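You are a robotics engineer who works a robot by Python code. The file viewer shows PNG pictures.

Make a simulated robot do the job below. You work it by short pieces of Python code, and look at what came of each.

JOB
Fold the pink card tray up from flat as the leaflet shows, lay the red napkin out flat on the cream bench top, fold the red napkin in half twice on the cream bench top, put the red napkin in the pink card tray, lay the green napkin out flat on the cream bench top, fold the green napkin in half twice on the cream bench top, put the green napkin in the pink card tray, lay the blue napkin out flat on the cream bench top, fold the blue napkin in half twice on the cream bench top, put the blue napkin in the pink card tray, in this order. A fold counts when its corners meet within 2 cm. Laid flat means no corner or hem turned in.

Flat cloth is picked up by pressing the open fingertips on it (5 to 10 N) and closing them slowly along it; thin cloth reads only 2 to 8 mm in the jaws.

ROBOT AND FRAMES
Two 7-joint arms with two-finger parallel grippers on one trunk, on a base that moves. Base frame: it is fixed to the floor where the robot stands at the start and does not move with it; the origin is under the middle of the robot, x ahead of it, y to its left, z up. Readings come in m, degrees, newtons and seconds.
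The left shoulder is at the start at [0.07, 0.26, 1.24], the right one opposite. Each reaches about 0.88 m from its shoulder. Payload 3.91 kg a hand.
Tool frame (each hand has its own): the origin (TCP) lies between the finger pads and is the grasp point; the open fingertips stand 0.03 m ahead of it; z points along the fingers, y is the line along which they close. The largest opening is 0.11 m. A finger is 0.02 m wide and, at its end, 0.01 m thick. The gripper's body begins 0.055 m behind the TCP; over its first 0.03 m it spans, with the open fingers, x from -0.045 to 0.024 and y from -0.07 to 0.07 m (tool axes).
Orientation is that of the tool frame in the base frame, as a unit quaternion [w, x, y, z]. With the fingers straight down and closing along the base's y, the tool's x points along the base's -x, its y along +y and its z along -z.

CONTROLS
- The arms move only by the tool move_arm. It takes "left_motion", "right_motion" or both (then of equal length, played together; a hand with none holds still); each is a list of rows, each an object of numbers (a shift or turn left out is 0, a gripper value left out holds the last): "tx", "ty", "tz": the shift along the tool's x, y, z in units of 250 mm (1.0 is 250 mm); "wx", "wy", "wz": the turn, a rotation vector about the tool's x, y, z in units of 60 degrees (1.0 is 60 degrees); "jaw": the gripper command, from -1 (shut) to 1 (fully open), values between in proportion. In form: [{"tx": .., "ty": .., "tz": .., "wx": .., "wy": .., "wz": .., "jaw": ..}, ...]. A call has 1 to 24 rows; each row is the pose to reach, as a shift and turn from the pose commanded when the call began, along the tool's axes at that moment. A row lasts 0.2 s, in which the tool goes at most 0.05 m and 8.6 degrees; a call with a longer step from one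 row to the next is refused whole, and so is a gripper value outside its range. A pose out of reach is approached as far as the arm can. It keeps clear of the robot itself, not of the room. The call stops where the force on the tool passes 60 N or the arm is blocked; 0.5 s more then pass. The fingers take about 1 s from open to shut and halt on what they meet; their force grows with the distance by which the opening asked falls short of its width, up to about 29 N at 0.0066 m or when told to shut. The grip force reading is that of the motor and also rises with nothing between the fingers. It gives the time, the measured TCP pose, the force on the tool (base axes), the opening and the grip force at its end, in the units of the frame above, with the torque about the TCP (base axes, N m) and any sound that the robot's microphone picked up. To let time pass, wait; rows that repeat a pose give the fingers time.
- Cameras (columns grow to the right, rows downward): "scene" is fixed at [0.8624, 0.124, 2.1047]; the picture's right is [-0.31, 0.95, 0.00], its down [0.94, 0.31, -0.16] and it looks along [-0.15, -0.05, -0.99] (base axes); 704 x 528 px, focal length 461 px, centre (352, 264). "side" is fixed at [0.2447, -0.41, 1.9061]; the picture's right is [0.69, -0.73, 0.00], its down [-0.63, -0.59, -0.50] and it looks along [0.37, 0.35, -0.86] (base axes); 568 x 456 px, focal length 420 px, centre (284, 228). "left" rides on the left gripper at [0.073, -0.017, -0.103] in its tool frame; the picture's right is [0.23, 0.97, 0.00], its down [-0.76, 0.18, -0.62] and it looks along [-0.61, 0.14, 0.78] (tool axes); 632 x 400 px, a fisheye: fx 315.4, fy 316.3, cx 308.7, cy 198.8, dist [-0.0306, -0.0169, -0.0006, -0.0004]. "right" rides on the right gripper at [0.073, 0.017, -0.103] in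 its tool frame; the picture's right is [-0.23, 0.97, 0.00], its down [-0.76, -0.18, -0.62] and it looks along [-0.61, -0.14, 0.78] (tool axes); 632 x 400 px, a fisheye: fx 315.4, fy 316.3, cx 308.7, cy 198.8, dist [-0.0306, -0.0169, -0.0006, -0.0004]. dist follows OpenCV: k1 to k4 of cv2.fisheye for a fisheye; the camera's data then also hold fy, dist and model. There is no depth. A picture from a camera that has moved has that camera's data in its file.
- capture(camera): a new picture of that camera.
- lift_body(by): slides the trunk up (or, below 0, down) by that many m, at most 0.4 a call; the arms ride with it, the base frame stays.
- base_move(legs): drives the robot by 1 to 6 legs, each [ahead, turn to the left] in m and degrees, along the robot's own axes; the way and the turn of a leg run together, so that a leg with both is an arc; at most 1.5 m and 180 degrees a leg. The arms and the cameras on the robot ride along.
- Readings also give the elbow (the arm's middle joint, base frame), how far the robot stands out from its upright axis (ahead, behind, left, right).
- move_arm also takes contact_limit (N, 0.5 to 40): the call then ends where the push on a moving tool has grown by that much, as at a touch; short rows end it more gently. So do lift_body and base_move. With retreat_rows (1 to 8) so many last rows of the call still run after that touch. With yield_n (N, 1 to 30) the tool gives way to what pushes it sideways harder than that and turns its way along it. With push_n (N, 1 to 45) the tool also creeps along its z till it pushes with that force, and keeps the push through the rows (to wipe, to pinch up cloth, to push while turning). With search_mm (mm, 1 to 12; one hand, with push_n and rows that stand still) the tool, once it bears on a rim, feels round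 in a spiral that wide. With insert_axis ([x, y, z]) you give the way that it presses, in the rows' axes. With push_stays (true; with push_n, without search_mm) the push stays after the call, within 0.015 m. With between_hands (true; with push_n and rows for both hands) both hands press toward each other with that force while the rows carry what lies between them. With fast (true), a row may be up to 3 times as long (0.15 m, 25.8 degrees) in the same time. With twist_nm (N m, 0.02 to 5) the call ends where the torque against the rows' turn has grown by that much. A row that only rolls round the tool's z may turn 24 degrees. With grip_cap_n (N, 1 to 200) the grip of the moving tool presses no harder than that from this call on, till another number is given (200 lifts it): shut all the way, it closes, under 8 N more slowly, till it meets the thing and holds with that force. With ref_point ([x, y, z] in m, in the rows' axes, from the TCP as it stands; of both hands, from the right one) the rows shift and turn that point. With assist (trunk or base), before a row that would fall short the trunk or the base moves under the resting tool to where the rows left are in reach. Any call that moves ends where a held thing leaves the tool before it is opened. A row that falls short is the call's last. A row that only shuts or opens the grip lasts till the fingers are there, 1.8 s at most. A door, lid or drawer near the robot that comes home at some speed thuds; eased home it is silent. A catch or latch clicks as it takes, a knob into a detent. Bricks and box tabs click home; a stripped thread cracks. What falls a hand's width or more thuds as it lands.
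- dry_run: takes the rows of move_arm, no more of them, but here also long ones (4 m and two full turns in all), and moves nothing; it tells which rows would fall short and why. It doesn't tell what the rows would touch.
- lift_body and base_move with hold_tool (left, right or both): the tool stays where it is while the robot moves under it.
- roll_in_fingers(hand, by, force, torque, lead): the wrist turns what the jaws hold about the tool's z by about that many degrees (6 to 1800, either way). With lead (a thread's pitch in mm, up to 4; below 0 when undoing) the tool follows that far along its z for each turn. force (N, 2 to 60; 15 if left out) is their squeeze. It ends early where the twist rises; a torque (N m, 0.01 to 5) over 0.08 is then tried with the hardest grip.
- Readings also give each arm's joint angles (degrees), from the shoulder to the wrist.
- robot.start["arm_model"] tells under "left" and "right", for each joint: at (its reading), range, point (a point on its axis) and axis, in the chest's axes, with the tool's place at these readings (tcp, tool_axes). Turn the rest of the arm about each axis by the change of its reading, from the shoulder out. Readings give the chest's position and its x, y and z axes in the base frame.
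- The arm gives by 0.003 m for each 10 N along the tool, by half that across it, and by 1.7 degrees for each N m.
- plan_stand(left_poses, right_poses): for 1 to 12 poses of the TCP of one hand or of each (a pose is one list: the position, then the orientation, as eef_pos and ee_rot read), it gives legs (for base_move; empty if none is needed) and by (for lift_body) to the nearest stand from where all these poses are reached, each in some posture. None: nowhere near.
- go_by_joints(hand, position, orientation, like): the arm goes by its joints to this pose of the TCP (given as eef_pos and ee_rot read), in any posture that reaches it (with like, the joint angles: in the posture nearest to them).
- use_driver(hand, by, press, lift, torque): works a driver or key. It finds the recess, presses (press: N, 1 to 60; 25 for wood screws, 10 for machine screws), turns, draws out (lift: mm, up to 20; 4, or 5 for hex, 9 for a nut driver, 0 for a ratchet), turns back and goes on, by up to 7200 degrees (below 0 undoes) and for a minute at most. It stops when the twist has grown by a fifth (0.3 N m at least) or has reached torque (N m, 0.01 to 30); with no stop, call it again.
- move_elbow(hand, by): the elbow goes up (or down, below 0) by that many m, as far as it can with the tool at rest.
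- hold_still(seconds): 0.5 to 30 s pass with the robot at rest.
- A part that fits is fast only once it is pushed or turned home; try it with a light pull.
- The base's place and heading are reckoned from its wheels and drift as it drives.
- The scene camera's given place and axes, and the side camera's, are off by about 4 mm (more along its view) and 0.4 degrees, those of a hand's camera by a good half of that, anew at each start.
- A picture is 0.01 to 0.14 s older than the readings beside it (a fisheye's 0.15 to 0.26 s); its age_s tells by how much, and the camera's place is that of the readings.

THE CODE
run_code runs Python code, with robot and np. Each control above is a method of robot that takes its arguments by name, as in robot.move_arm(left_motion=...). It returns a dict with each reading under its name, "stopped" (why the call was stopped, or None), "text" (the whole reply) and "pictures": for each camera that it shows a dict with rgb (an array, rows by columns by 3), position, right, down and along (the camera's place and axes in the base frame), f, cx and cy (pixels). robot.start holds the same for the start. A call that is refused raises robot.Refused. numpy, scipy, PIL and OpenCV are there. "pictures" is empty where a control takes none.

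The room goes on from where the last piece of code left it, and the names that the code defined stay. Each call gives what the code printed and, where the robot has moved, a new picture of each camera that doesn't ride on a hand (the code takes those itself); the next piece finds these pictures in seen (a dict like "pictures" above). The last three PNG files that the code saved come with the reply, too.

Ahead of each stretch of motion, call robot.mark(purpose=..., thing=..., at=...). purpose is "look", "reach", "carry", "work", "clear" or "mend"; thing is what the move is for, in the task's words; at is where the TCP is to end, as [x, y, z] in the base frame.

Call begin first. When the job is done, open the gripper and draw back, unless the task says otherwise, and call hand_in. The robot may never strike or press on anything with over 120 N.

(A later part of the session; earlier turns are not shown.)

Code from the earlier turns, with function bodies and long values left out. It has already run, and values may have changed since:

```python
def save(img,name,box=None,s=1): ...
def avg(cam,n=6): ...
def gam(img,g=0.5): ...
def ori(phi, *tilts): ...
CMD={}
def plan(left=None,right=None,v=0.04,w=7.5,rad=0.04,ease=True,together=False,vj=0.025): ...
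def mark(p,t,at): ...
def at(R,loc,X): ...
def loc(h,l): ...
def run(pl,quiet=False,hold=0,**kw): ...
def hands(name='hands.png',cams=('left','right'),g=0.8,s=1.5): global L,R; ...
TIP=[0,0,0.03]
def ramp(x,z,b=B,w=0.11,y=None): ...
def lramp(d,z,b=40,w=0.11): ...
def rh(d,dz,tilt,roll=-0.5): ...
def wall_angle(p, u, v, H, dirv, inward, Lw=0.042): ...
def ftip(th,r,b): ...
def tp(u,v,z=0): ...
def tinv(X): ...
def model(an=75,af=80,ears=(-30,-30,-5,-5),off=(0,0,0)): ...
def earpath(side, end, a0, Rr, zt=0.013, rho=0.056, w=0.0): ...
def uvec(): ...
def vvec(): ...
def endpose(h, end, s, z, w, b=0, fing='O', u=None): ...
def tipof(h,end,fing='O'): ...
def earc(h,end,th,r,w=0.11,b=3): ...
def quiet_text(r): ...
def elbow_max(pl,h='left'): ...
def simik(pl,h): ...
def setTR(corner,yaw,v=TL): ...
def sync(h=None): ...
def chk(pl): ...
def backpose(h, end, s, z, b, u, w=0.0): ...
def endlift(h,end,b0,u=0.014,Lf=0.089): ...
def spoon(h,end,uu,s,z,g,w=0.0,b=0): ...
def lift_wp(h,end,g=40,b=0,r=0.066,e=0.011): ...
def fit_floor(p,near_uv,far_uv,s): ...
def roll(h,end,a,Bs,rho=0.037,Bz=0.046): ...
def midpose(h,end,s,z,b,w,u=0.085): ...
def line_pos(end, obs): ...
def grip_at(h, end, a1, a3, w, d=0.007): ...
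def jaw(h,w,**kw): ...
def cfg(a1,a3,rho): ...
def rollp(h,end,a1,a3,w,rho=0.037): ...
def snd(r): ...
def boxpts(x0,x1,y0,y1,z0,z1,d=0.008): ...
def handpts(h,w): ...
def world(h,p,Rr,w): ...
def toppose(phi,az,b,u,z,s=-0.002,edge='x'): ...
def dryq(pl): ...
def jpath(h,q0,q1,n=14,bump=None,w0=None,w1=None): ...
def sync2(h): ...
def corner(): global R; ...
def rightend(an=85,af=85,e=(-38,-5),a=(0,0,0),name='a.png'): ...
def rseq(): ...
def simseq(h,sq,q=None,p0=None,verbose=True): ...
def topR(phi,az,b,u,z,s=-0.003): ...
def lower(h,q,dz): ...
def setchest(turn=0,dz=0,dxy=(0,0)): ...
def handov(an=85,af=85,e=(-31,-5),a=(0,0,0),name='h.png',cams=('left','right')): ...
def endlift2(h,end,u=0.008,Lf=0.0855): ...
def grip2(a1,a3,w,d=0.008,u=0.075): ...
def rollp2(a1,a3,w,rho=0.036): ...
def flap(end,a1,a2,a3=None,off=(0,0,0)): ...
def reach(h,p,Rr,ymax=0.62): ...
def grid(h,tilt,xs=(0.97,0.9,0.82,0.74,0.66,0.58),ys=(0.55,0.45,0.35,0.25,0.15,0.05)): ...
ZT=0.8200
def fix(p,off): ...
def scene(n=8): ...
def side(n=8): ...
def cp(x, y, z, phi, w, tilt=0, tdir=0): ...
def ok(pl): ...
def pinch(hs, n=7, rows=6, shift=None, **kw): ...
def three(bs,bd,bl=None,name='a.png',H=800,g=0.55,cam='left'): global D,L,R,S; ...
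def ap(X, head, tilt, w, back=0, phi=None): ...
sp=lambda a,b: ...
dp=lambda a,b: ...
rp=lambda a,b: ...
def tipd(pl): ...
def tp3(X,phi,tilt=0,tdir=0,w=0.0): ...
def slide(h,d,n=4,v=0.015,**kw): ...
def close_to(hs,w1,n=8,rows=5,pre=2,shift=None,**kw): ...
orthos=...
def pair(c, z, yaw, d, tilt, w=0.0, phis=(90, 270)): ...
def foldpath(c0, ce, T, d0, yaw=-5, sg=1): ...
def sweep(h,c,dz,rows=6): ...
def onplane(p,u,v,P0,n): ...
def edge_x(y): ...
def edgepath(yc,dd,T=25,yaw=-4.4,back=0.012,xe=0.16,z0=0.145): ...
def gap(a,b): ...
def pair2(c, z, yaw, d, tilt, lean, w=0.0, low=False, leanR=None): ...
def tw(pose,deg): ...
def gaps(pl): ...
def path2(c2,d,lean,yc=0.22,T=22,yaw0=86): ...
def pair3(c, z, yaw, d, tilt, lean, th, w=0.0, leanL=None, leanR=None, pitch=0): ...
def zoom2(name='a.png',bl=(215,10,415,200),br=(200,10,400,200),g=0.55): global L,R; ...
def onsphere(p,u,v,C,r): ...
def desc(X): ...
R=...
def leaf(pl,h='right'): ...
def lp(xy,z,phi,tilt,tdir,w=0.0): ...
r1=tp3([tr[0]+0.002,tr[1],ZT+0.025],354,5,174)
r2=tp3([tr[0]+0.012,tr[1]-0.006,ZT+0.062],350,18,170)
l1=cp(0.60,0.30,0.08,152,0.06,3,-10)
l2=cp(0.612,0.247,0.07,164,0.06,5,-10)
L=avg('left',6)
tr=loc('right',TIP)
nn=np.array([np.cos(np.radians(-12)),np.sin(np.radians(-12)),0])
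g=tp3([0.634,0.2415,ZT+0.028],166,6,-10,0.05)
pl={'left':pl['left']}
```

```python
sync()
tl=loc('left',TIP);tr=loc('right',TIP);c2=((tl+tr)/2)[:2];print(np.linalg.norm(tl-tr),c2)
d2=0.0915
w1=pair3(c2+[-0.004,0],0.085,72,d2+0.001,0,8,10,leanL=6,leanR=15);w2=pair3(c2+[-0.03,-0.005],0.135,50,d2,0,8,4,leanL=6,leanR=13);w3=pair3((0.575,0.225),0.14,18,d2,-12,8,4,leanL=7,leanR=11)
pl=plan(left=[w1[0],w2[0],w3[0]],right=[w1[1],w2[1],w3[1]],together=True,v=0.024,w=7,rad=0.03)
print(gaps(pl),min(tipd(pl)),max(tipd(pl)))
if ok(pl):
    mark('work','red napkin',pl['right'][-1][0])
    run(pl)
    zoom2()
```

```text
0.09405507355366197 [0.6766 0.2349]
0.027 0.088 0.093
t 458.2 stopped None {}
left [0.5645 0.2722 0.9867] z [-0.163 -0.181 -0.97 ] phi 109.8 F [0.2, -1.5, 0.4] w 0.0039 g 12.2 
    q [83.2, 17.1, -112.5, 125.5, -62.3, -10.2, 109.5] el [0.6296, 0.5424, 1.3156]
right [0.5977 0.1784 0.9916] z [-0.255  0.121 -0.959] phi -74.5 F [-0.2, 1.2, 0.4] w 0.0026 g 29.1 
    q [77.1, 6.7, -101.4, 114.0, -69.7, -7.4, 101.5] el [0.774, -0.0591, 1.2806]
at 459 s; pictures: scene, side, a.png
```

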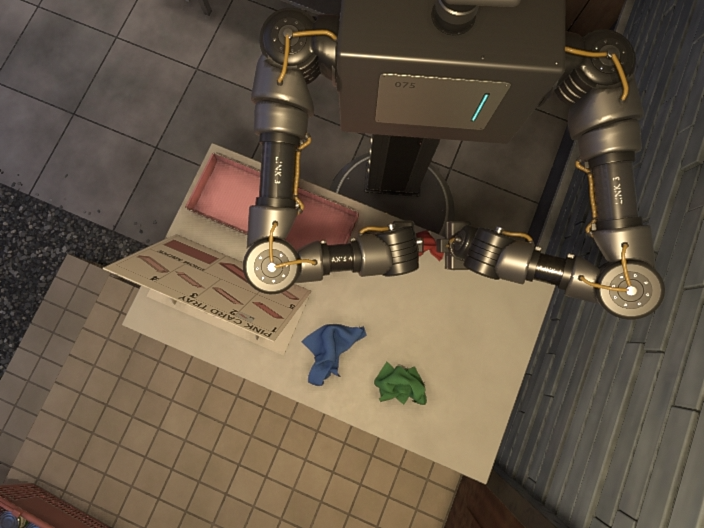

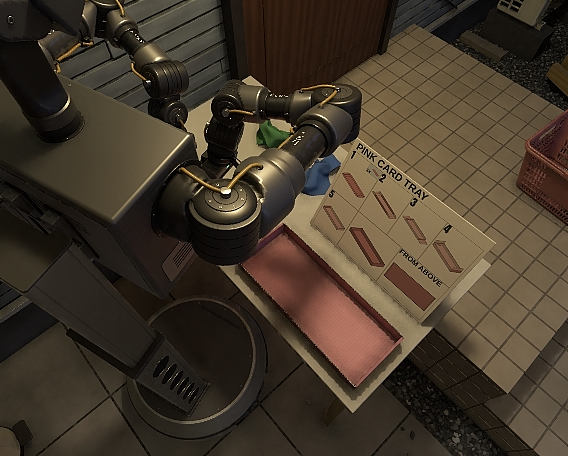

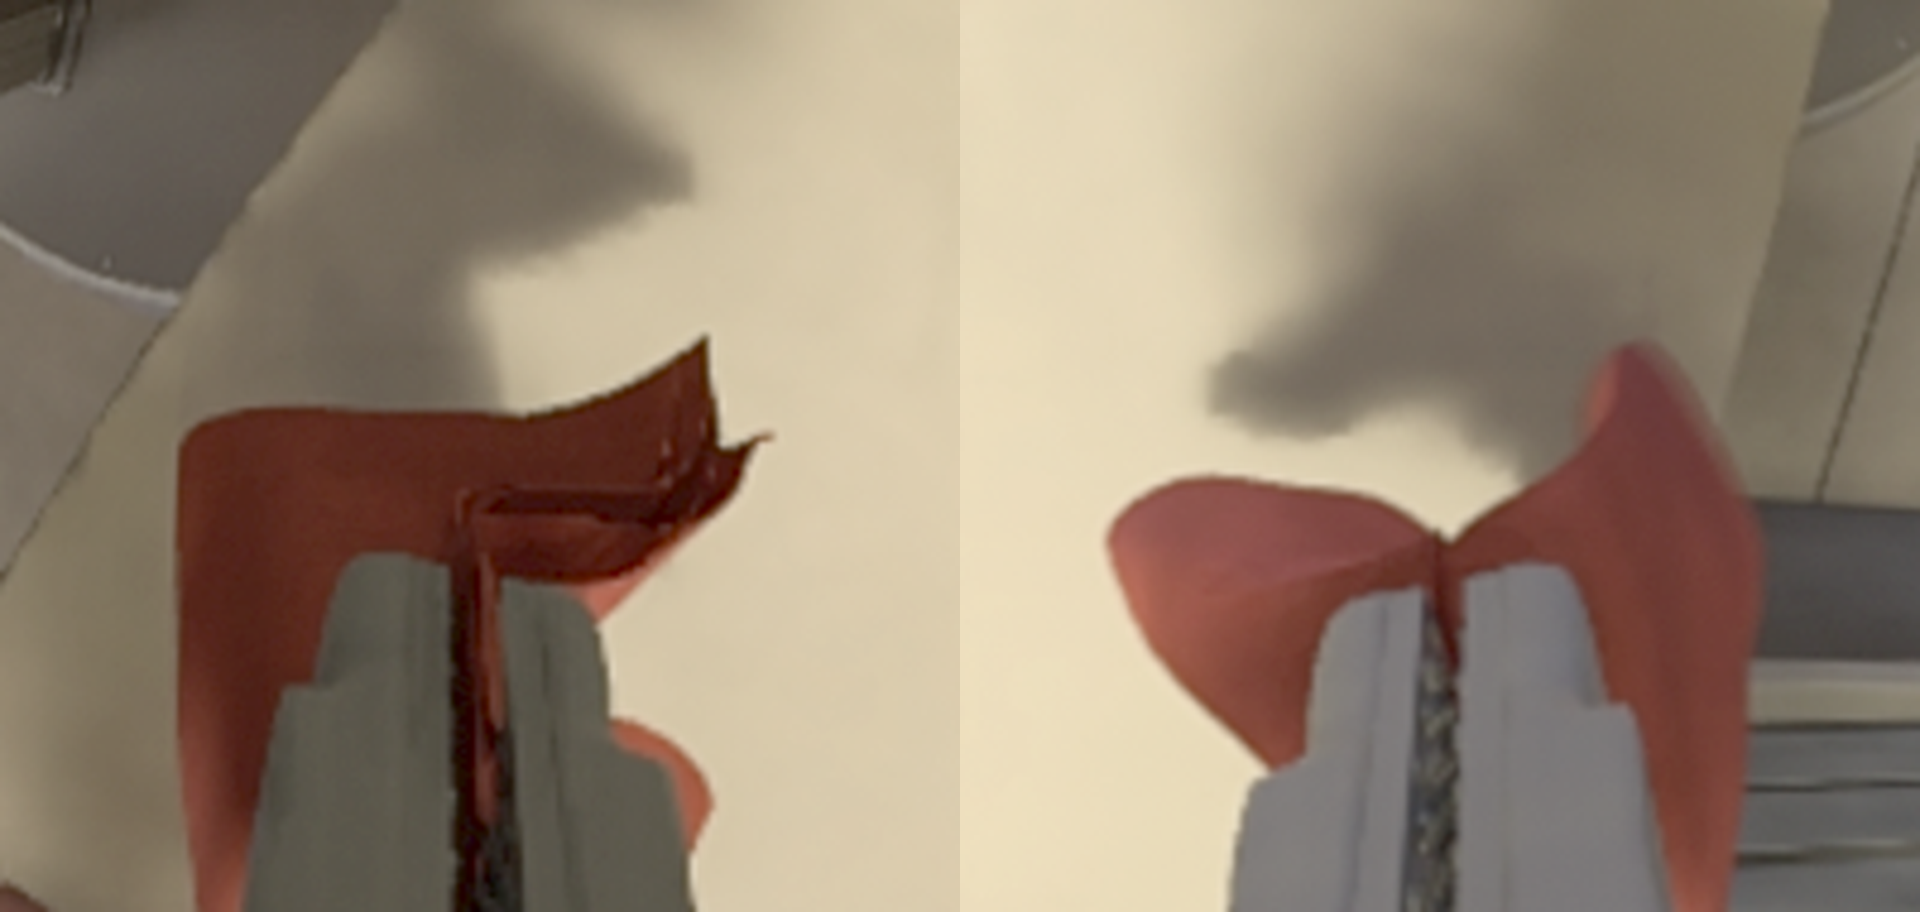

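```python
zoom2(bl=(225,50,405,210),br=(210,50,390,210),g=0.5)
tl=loc('left',TIP);tr=loc('right',TIP);e=(tl-tr);e[2]=0;e/=np.linalg.norm(e);uu=np.array([e[1],-e[0],0]);Bm=np.array([uu,e,[0,0,1]])
for nm,(u_,v_),r_ in (('near corner',(362,80.5),0.097),('far corner',(376,101),0.097),('lobe',(253,101),0.115)):
    print(nm,(Bm@(onsphere(L,u_,v_,tl,r_)[0][1]-tl)).round(3))
for nm,(u_,v_),r_ in (('near tube',(341,81),0.105),('far tube',(231,122),0.10)):
    print(nm,(Bm@(onsphere(R,u_,v_,tr,r_)[0][1]-tr)).round(3))
three((400,215,470,275),None,None,'b.png',800)
```

```text
near corner [ 0.016  0.005 -0.096]
far corner [ 0.03  -0.006 -0.092]
lobe [-0.062 -0.036 -0.09 ]
near tube [-0.048  0.023 -0.091]
far tube [ 0.041  0.022 -0.088]
x0 0
at 459 s; pictures: a.png, b.png
```

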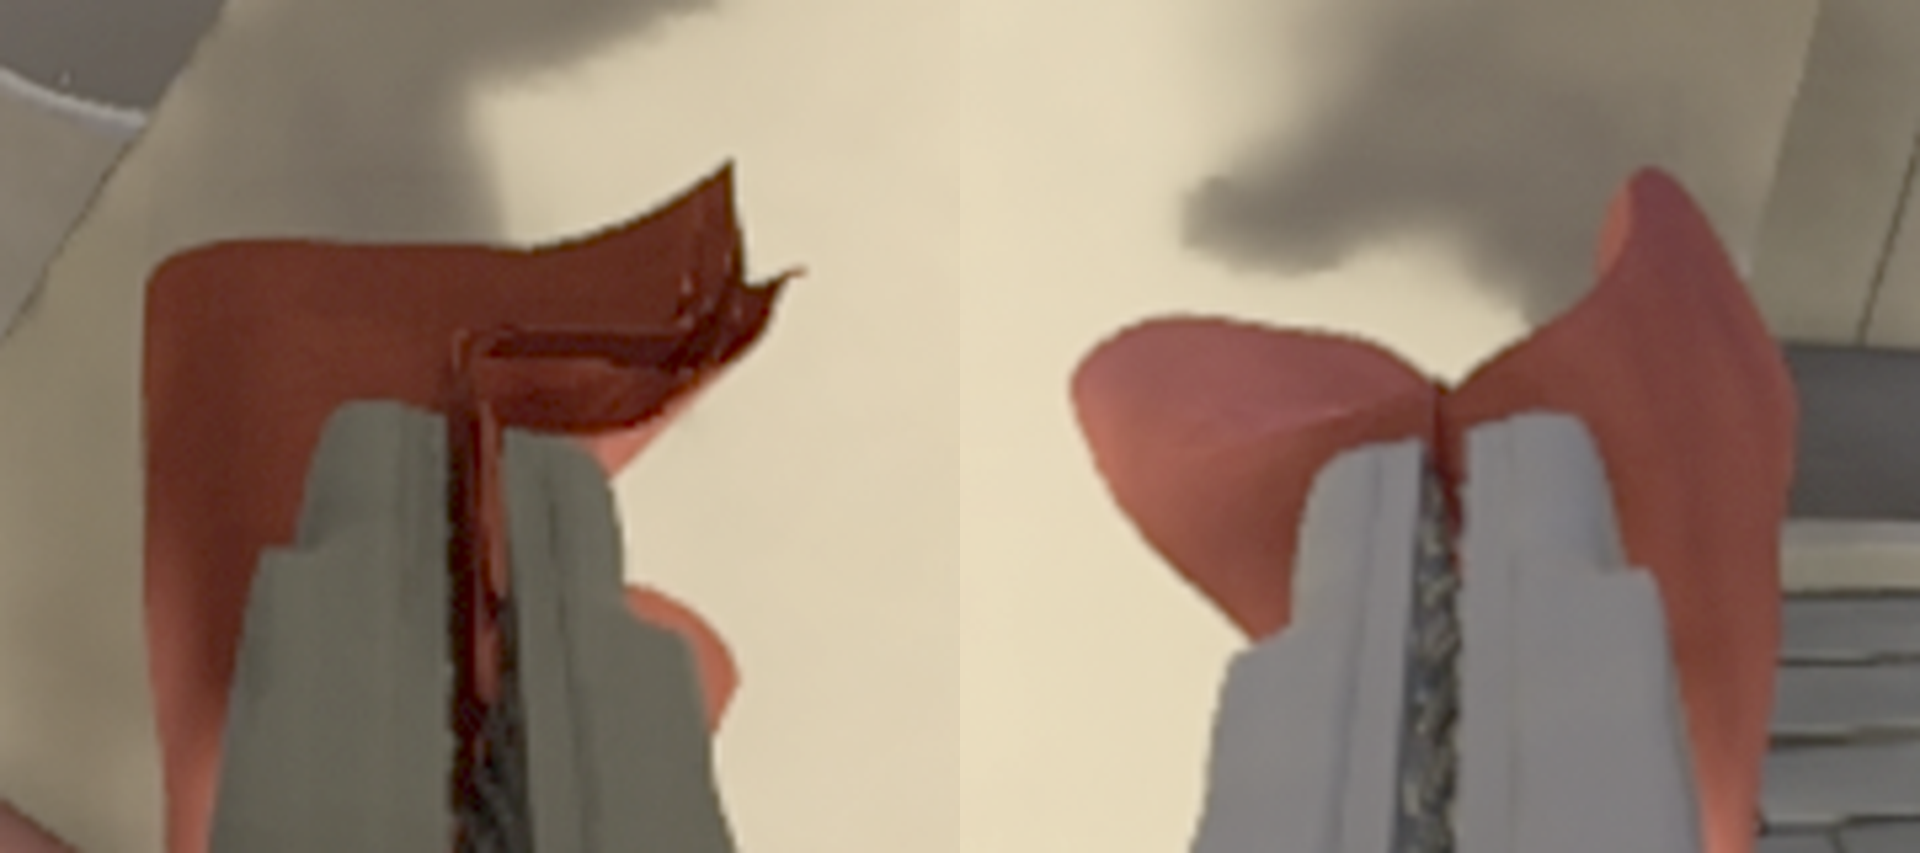

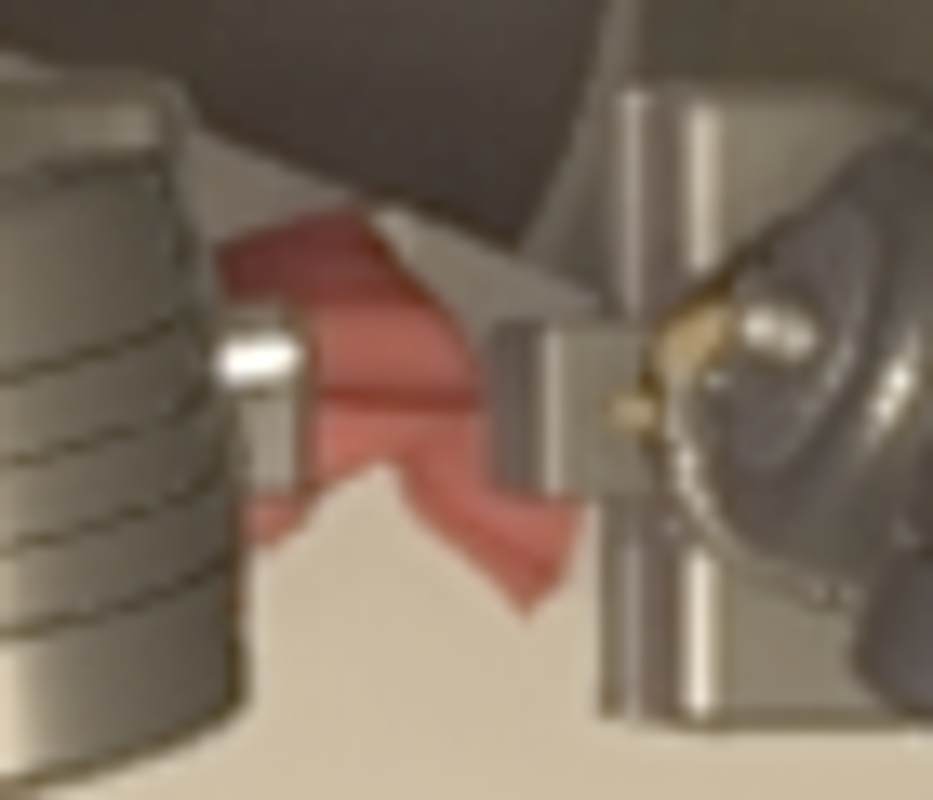

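```python
yc=0.215;ex=edge_x(yc);yaw=-4.4;d2=0.0905
def P3(x,z,T,th=3,lL=7,lR=9,y=None): return pair3((x,yc-(x-ex)*0.077 if y is None else y),z,yaw,d2,T,8,th,leanL=lL,leanR=lR)
wp=[P3(ex-0.01,0.125,-22),P3(ex-0.05,0.11,-27),P3(ex-0.045,0.04,-27),P3(ex+0.015,0.028,-25),P3(ex+0.07,0.022,-22),P3(ex+0.16,0.017,-18,th=0,y=0.195)]
pl=plan(left=[a for a,b in wp],right=[b for a,b in wp],together=True,v=0.022,w=7,rad=0.02)
print(gaps(pl),min(tipd(pl)),max(tipd(pl)),len(pl['left']),dryq(pl)[:300])
low=min(world(h,*x)[:,2].min() for h in pl for x in pl[h])-ZT;print('lowest',low)
if ok(pl) and low>0.005:
    mark('work','red napkin',pl['right'][-1][0])
    run(pl)
    hands('h.png',s=2,g=0.65)
    orthos('b.png',0.50,0.72,0.08,0.32,2600,z=0.006)
```

```text
0.025 0.089 0.091 21 every row is in reach
lowest 0.012422049882753972
t 463.4 stopped None {}
left [0.6709 0.2429 0.8661] z [-0.315 -0.101 -0.944] phi 88.4 F [-1.5, -2.9, -1.3] w 0.0038 g 12.4 
    q [74.4, 0.1, -120.8, 76.5, -59.3, 10.9, 61.9] el [0.6489, 0.4333, 1.253]
right [0.6652 0.1445 0.8636] z [-0.292  0.183 -0.939] phi -97.5 F [0.4, 2.1, 0.9] w 0.0026 g 29.2 
    q [65.4, 15.0, -106.3, 91.8, -57.5, -6.8, 92.2] el [0.755, -0.1188, 1.2055]
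at 463 s; pictures: scene, side, h.png, b.png
```

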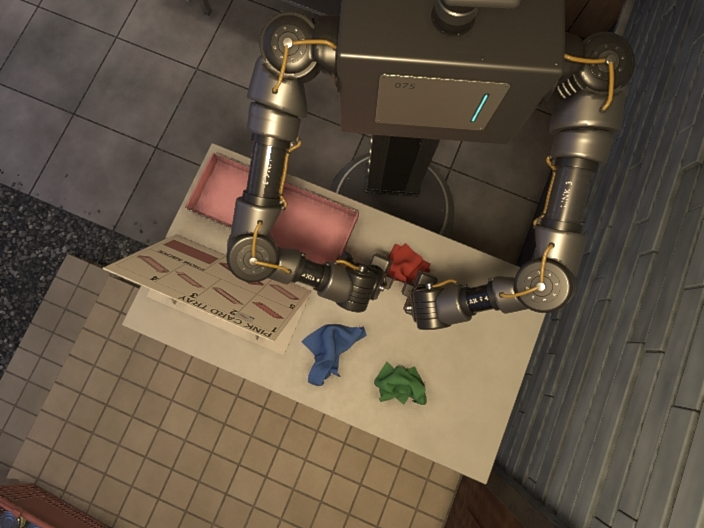

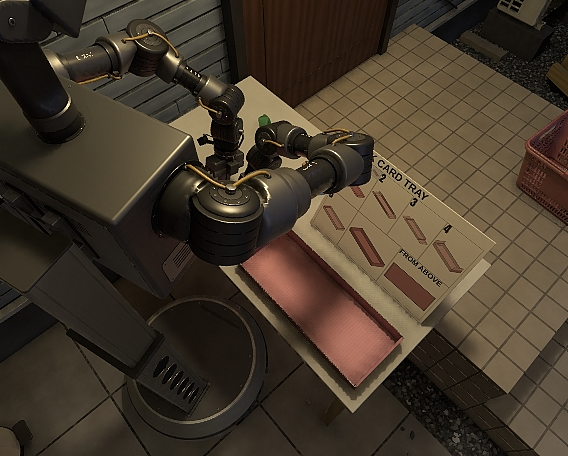

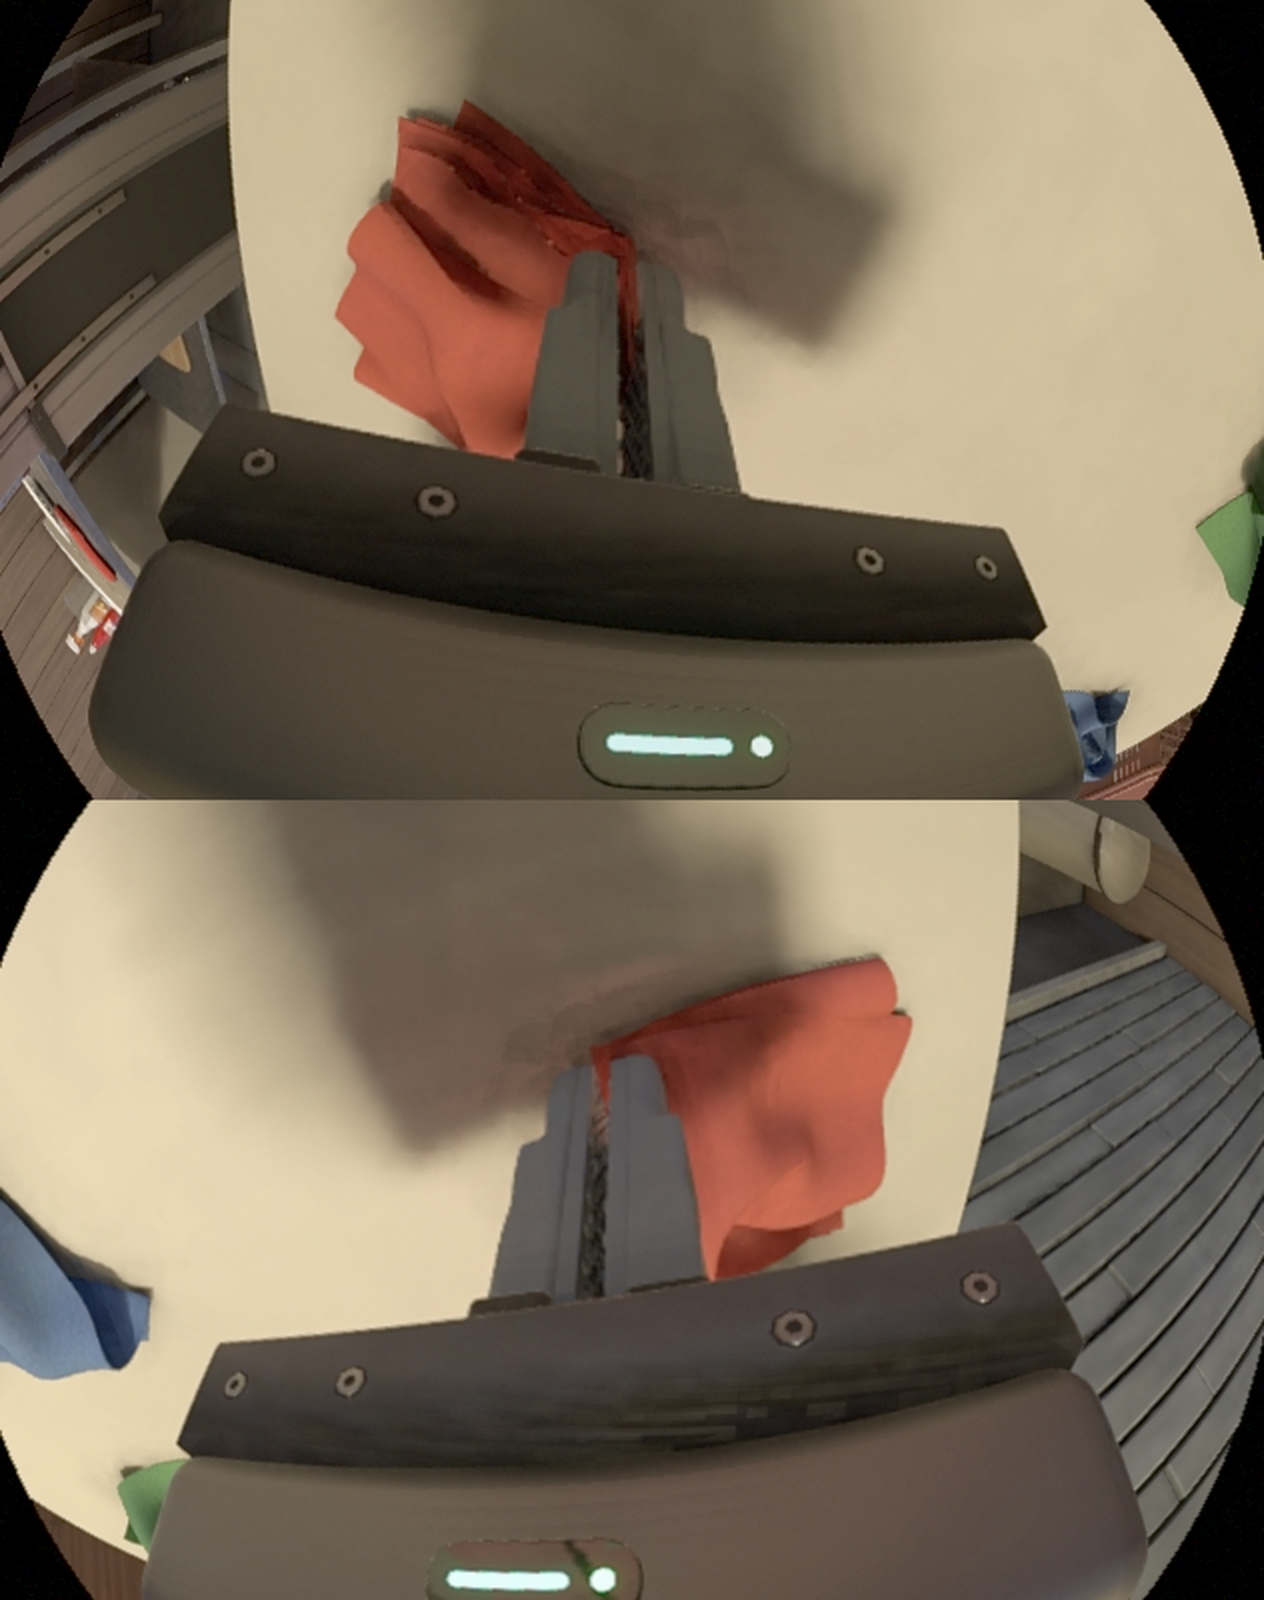

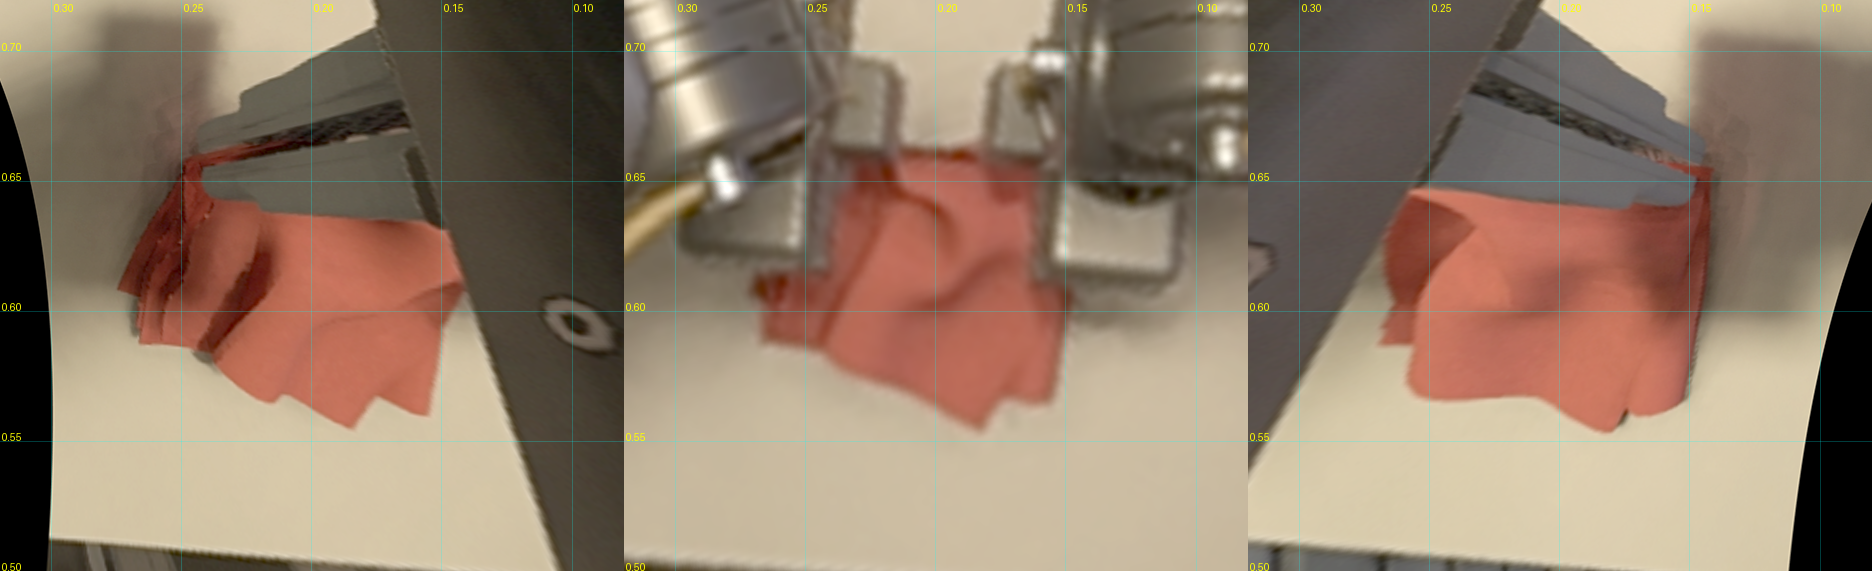

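```python
sync2('left');sync2('right')
def one(h,X,yaw,tilt,lean,w=0.0):
    e=np.array([-np.sin(np.radians(yaw)),np.cos(np.radians(yaw)),0]);u=np.array([np.cos(np.radians(yaw)),np.sin(np.radians(yaw)),0])
    sg,ph=(1,90) if h=='left' else (-1,270)
    Rr=ori(ph+yaw,(u,-sg*lean),(e,-tilt));return (at(Rr,TIP,np.array(X)+[0,0,ZT]),Rr,w)
for T in (-45,-40,-35):
    a=one('left',(0.675,0.241,0.014),-4,T,6);b=one('right',(0.689,0.154,0.014),-4,T,9)
    pl=plan(left=[a],right=[b],together=True,v=0.008,w=4)
    low=min(world(h,*x)[:,2].min() for h in pl for x in pl[h])-ZT
    t=dryq(pl);print(T,gaps(pl),tipd(pl),low,t[:150],leaf(pl))
    if 'every row' in t and low>0.004 and gaps(pl)>0.015: break
if ok(pl):
    mark('work','red napkin',pl['right'][-1][0])
    run(pl)
    hands('h.png',s=2,g=0.65)
    orthos('b.png',0.52,0.74,0.08,0.32,2600,z=0.006)
```

```text
-45 0.021 [0.091, 0.09, 0.089, 0.089, 0.089, 0.088, 0.088, 0.088, 0.088] 0.0058227734777221984 left hand would fall short: row 7, 8, 9 (row 7: joint 3 at its end (1 is at the shoulder); short by 0.005 m and 5.0 degrees; the last pose is in reach 0.135
-40 0.02 [0.091, 0.09, 0.089, 0.089, 0.088, 0.088, 0.088, 0.088] 0.006373766376571055 left hand would fall short: row 7, 8 (row 7: joint 2, 3 at its end (1 is at the shoulder); short by 0.005 m and 2.0 degrees; the last pose is in reach 0.134
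-35 0.02 [0.09, 0.09, 0.089, 0.089, 0.088, 0.088, 0.088] 0.006982799518139959 every row is in reach 0.136
t 465.3 stopped None {}
left [0.6916 0.2432 0.8586] z [-0.578 -0.064 -0.814] phi 89.4 F [-0.3, 0.2, 1.8] w 0.0038 g 12.0 
    q [69.6, -18.9, -142.5, 36.4, -66.9, 51.3, 43.9] el [0.6369, 0.3168, 1.2232]
right [0.703  0.1479 0.8591] z [-0.554  0.194 -0.809] phi -99.1 F [-0.2, 0.5, 0.1] w 0.0026 g 29.1 
    q [65.7, 9.5, -107.2, 65.7, -61.6, 22.4, 76.5] el [0.7522, -0.0833, 1.2063]
at 465 s; pictures: scene, side, h.png, b.png
```

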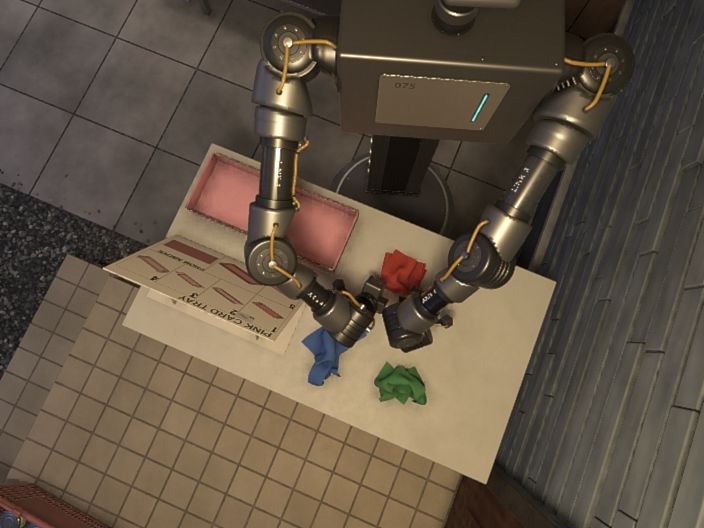

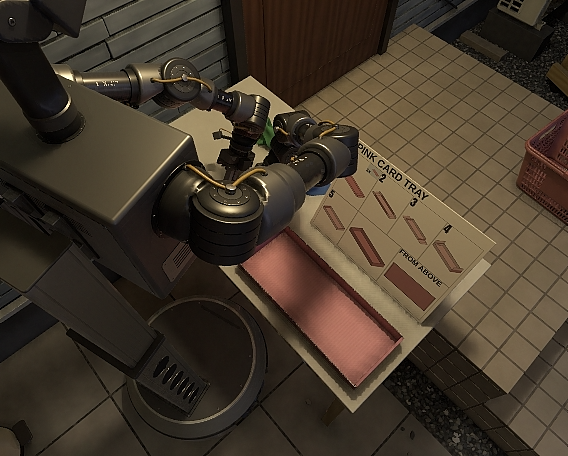

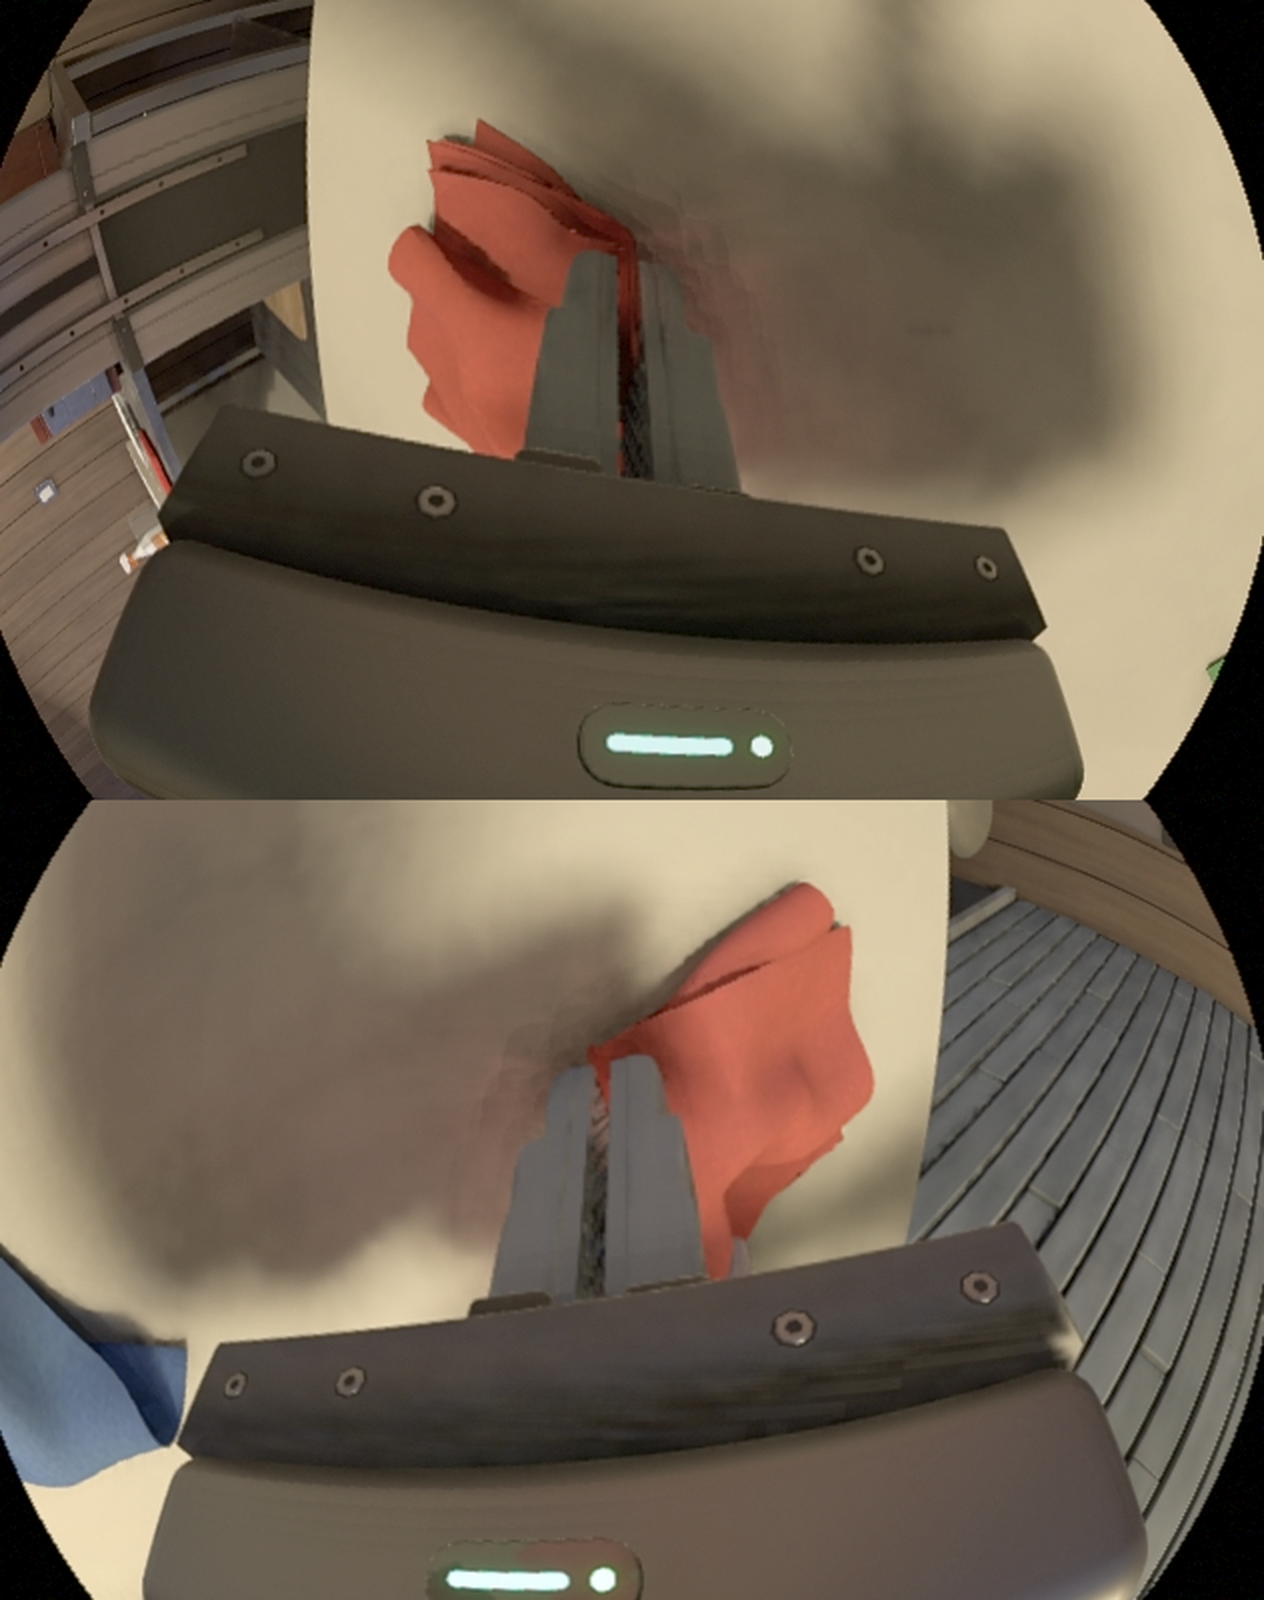

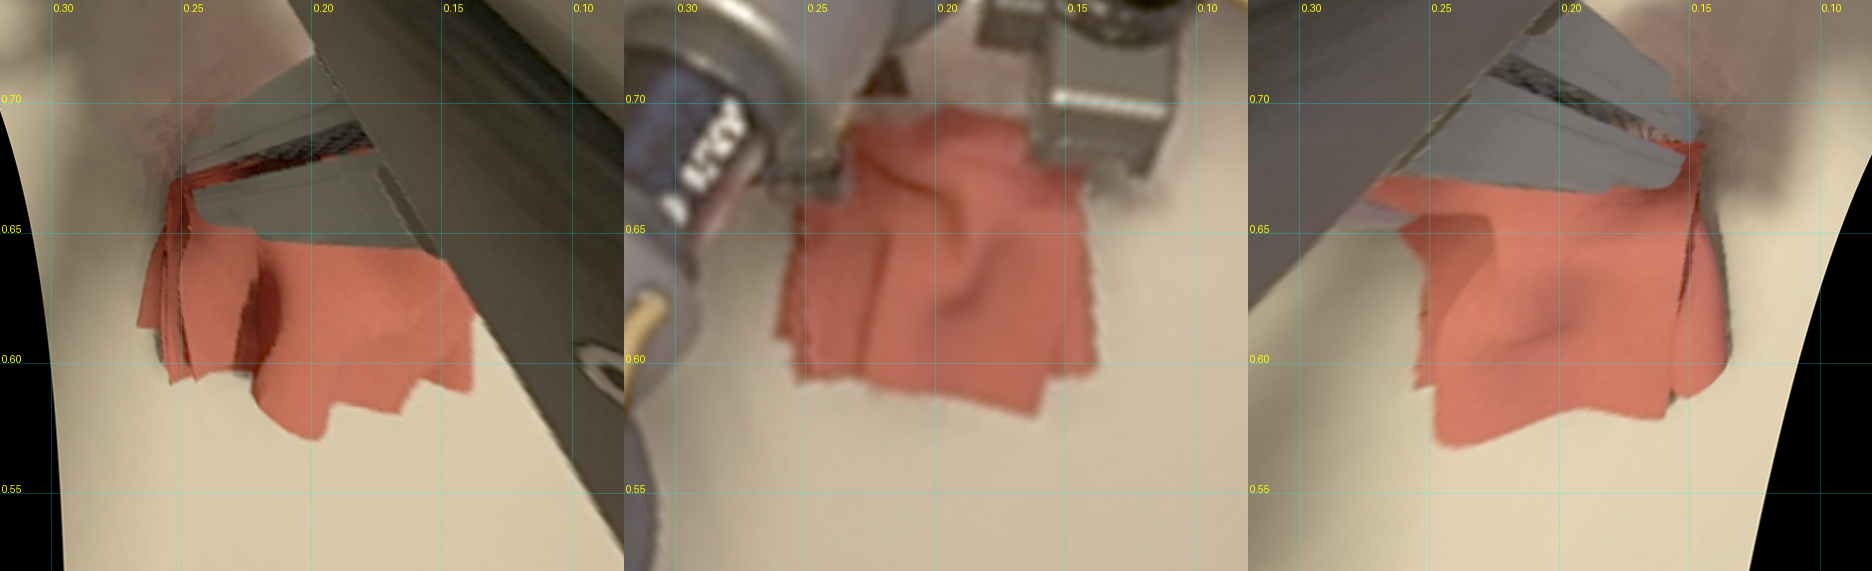

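```python
a=[one('left',(0.678,0.242,0.021),-4,-35,6,0.026),one('left',(0.705,0.252,0.052),-4,-30,6,0.034),one('left',(0.70,0.33,0.10),0,-8,3,0.04)]
b=[one('right',(0.692,0.153,0.021),-4,-35,9,0.026),one('right',(0.715,0.146,0.05),-4,-30,9,0.034),one('right',(0.68,0.11,0.10),0,-8,3,0.05)]
pl=plan(left=a,right=b,together=True,v=0.025,rad=0.012,vj=0.013)
print(gaps(pl))
if ok(pl):
    mark('clear','red napkin',pl['right'][-1][0])
    run(pl)
    hands('h.png',s=2,g=0.65)
    orthos('b.png',0.54,0.76,0.08,0.32,2600,z=0.006)
```

```text
0.021
t 467.9 stopped None {}
left [0.7041 0.3316 0.9487] z [-0.141 -0.054 -0.989] phi 90.2 F [-0.3, 0.6, 0.2] w 0.0399 g 0.2 
    q [83.7, 14.4, -114.3, 93.2, -65.2, 1.2, 65.0] el [0.6331, 0.5297, 1.3144]
right [0.6813 0.1078 0.9515] z [-0.133  0.051 -0.99 ] phi -90.1 F [-0.1, 0.3, 0.2] w 0.0497 g 0.0 
    q [77.2, 16.1, -106.2, 108.8, -70.1, -11.4, 104.2] el [0.7789, -0.1203, 1.2789]
at 468 s; pictures: scene, side, h.png, b.png
```

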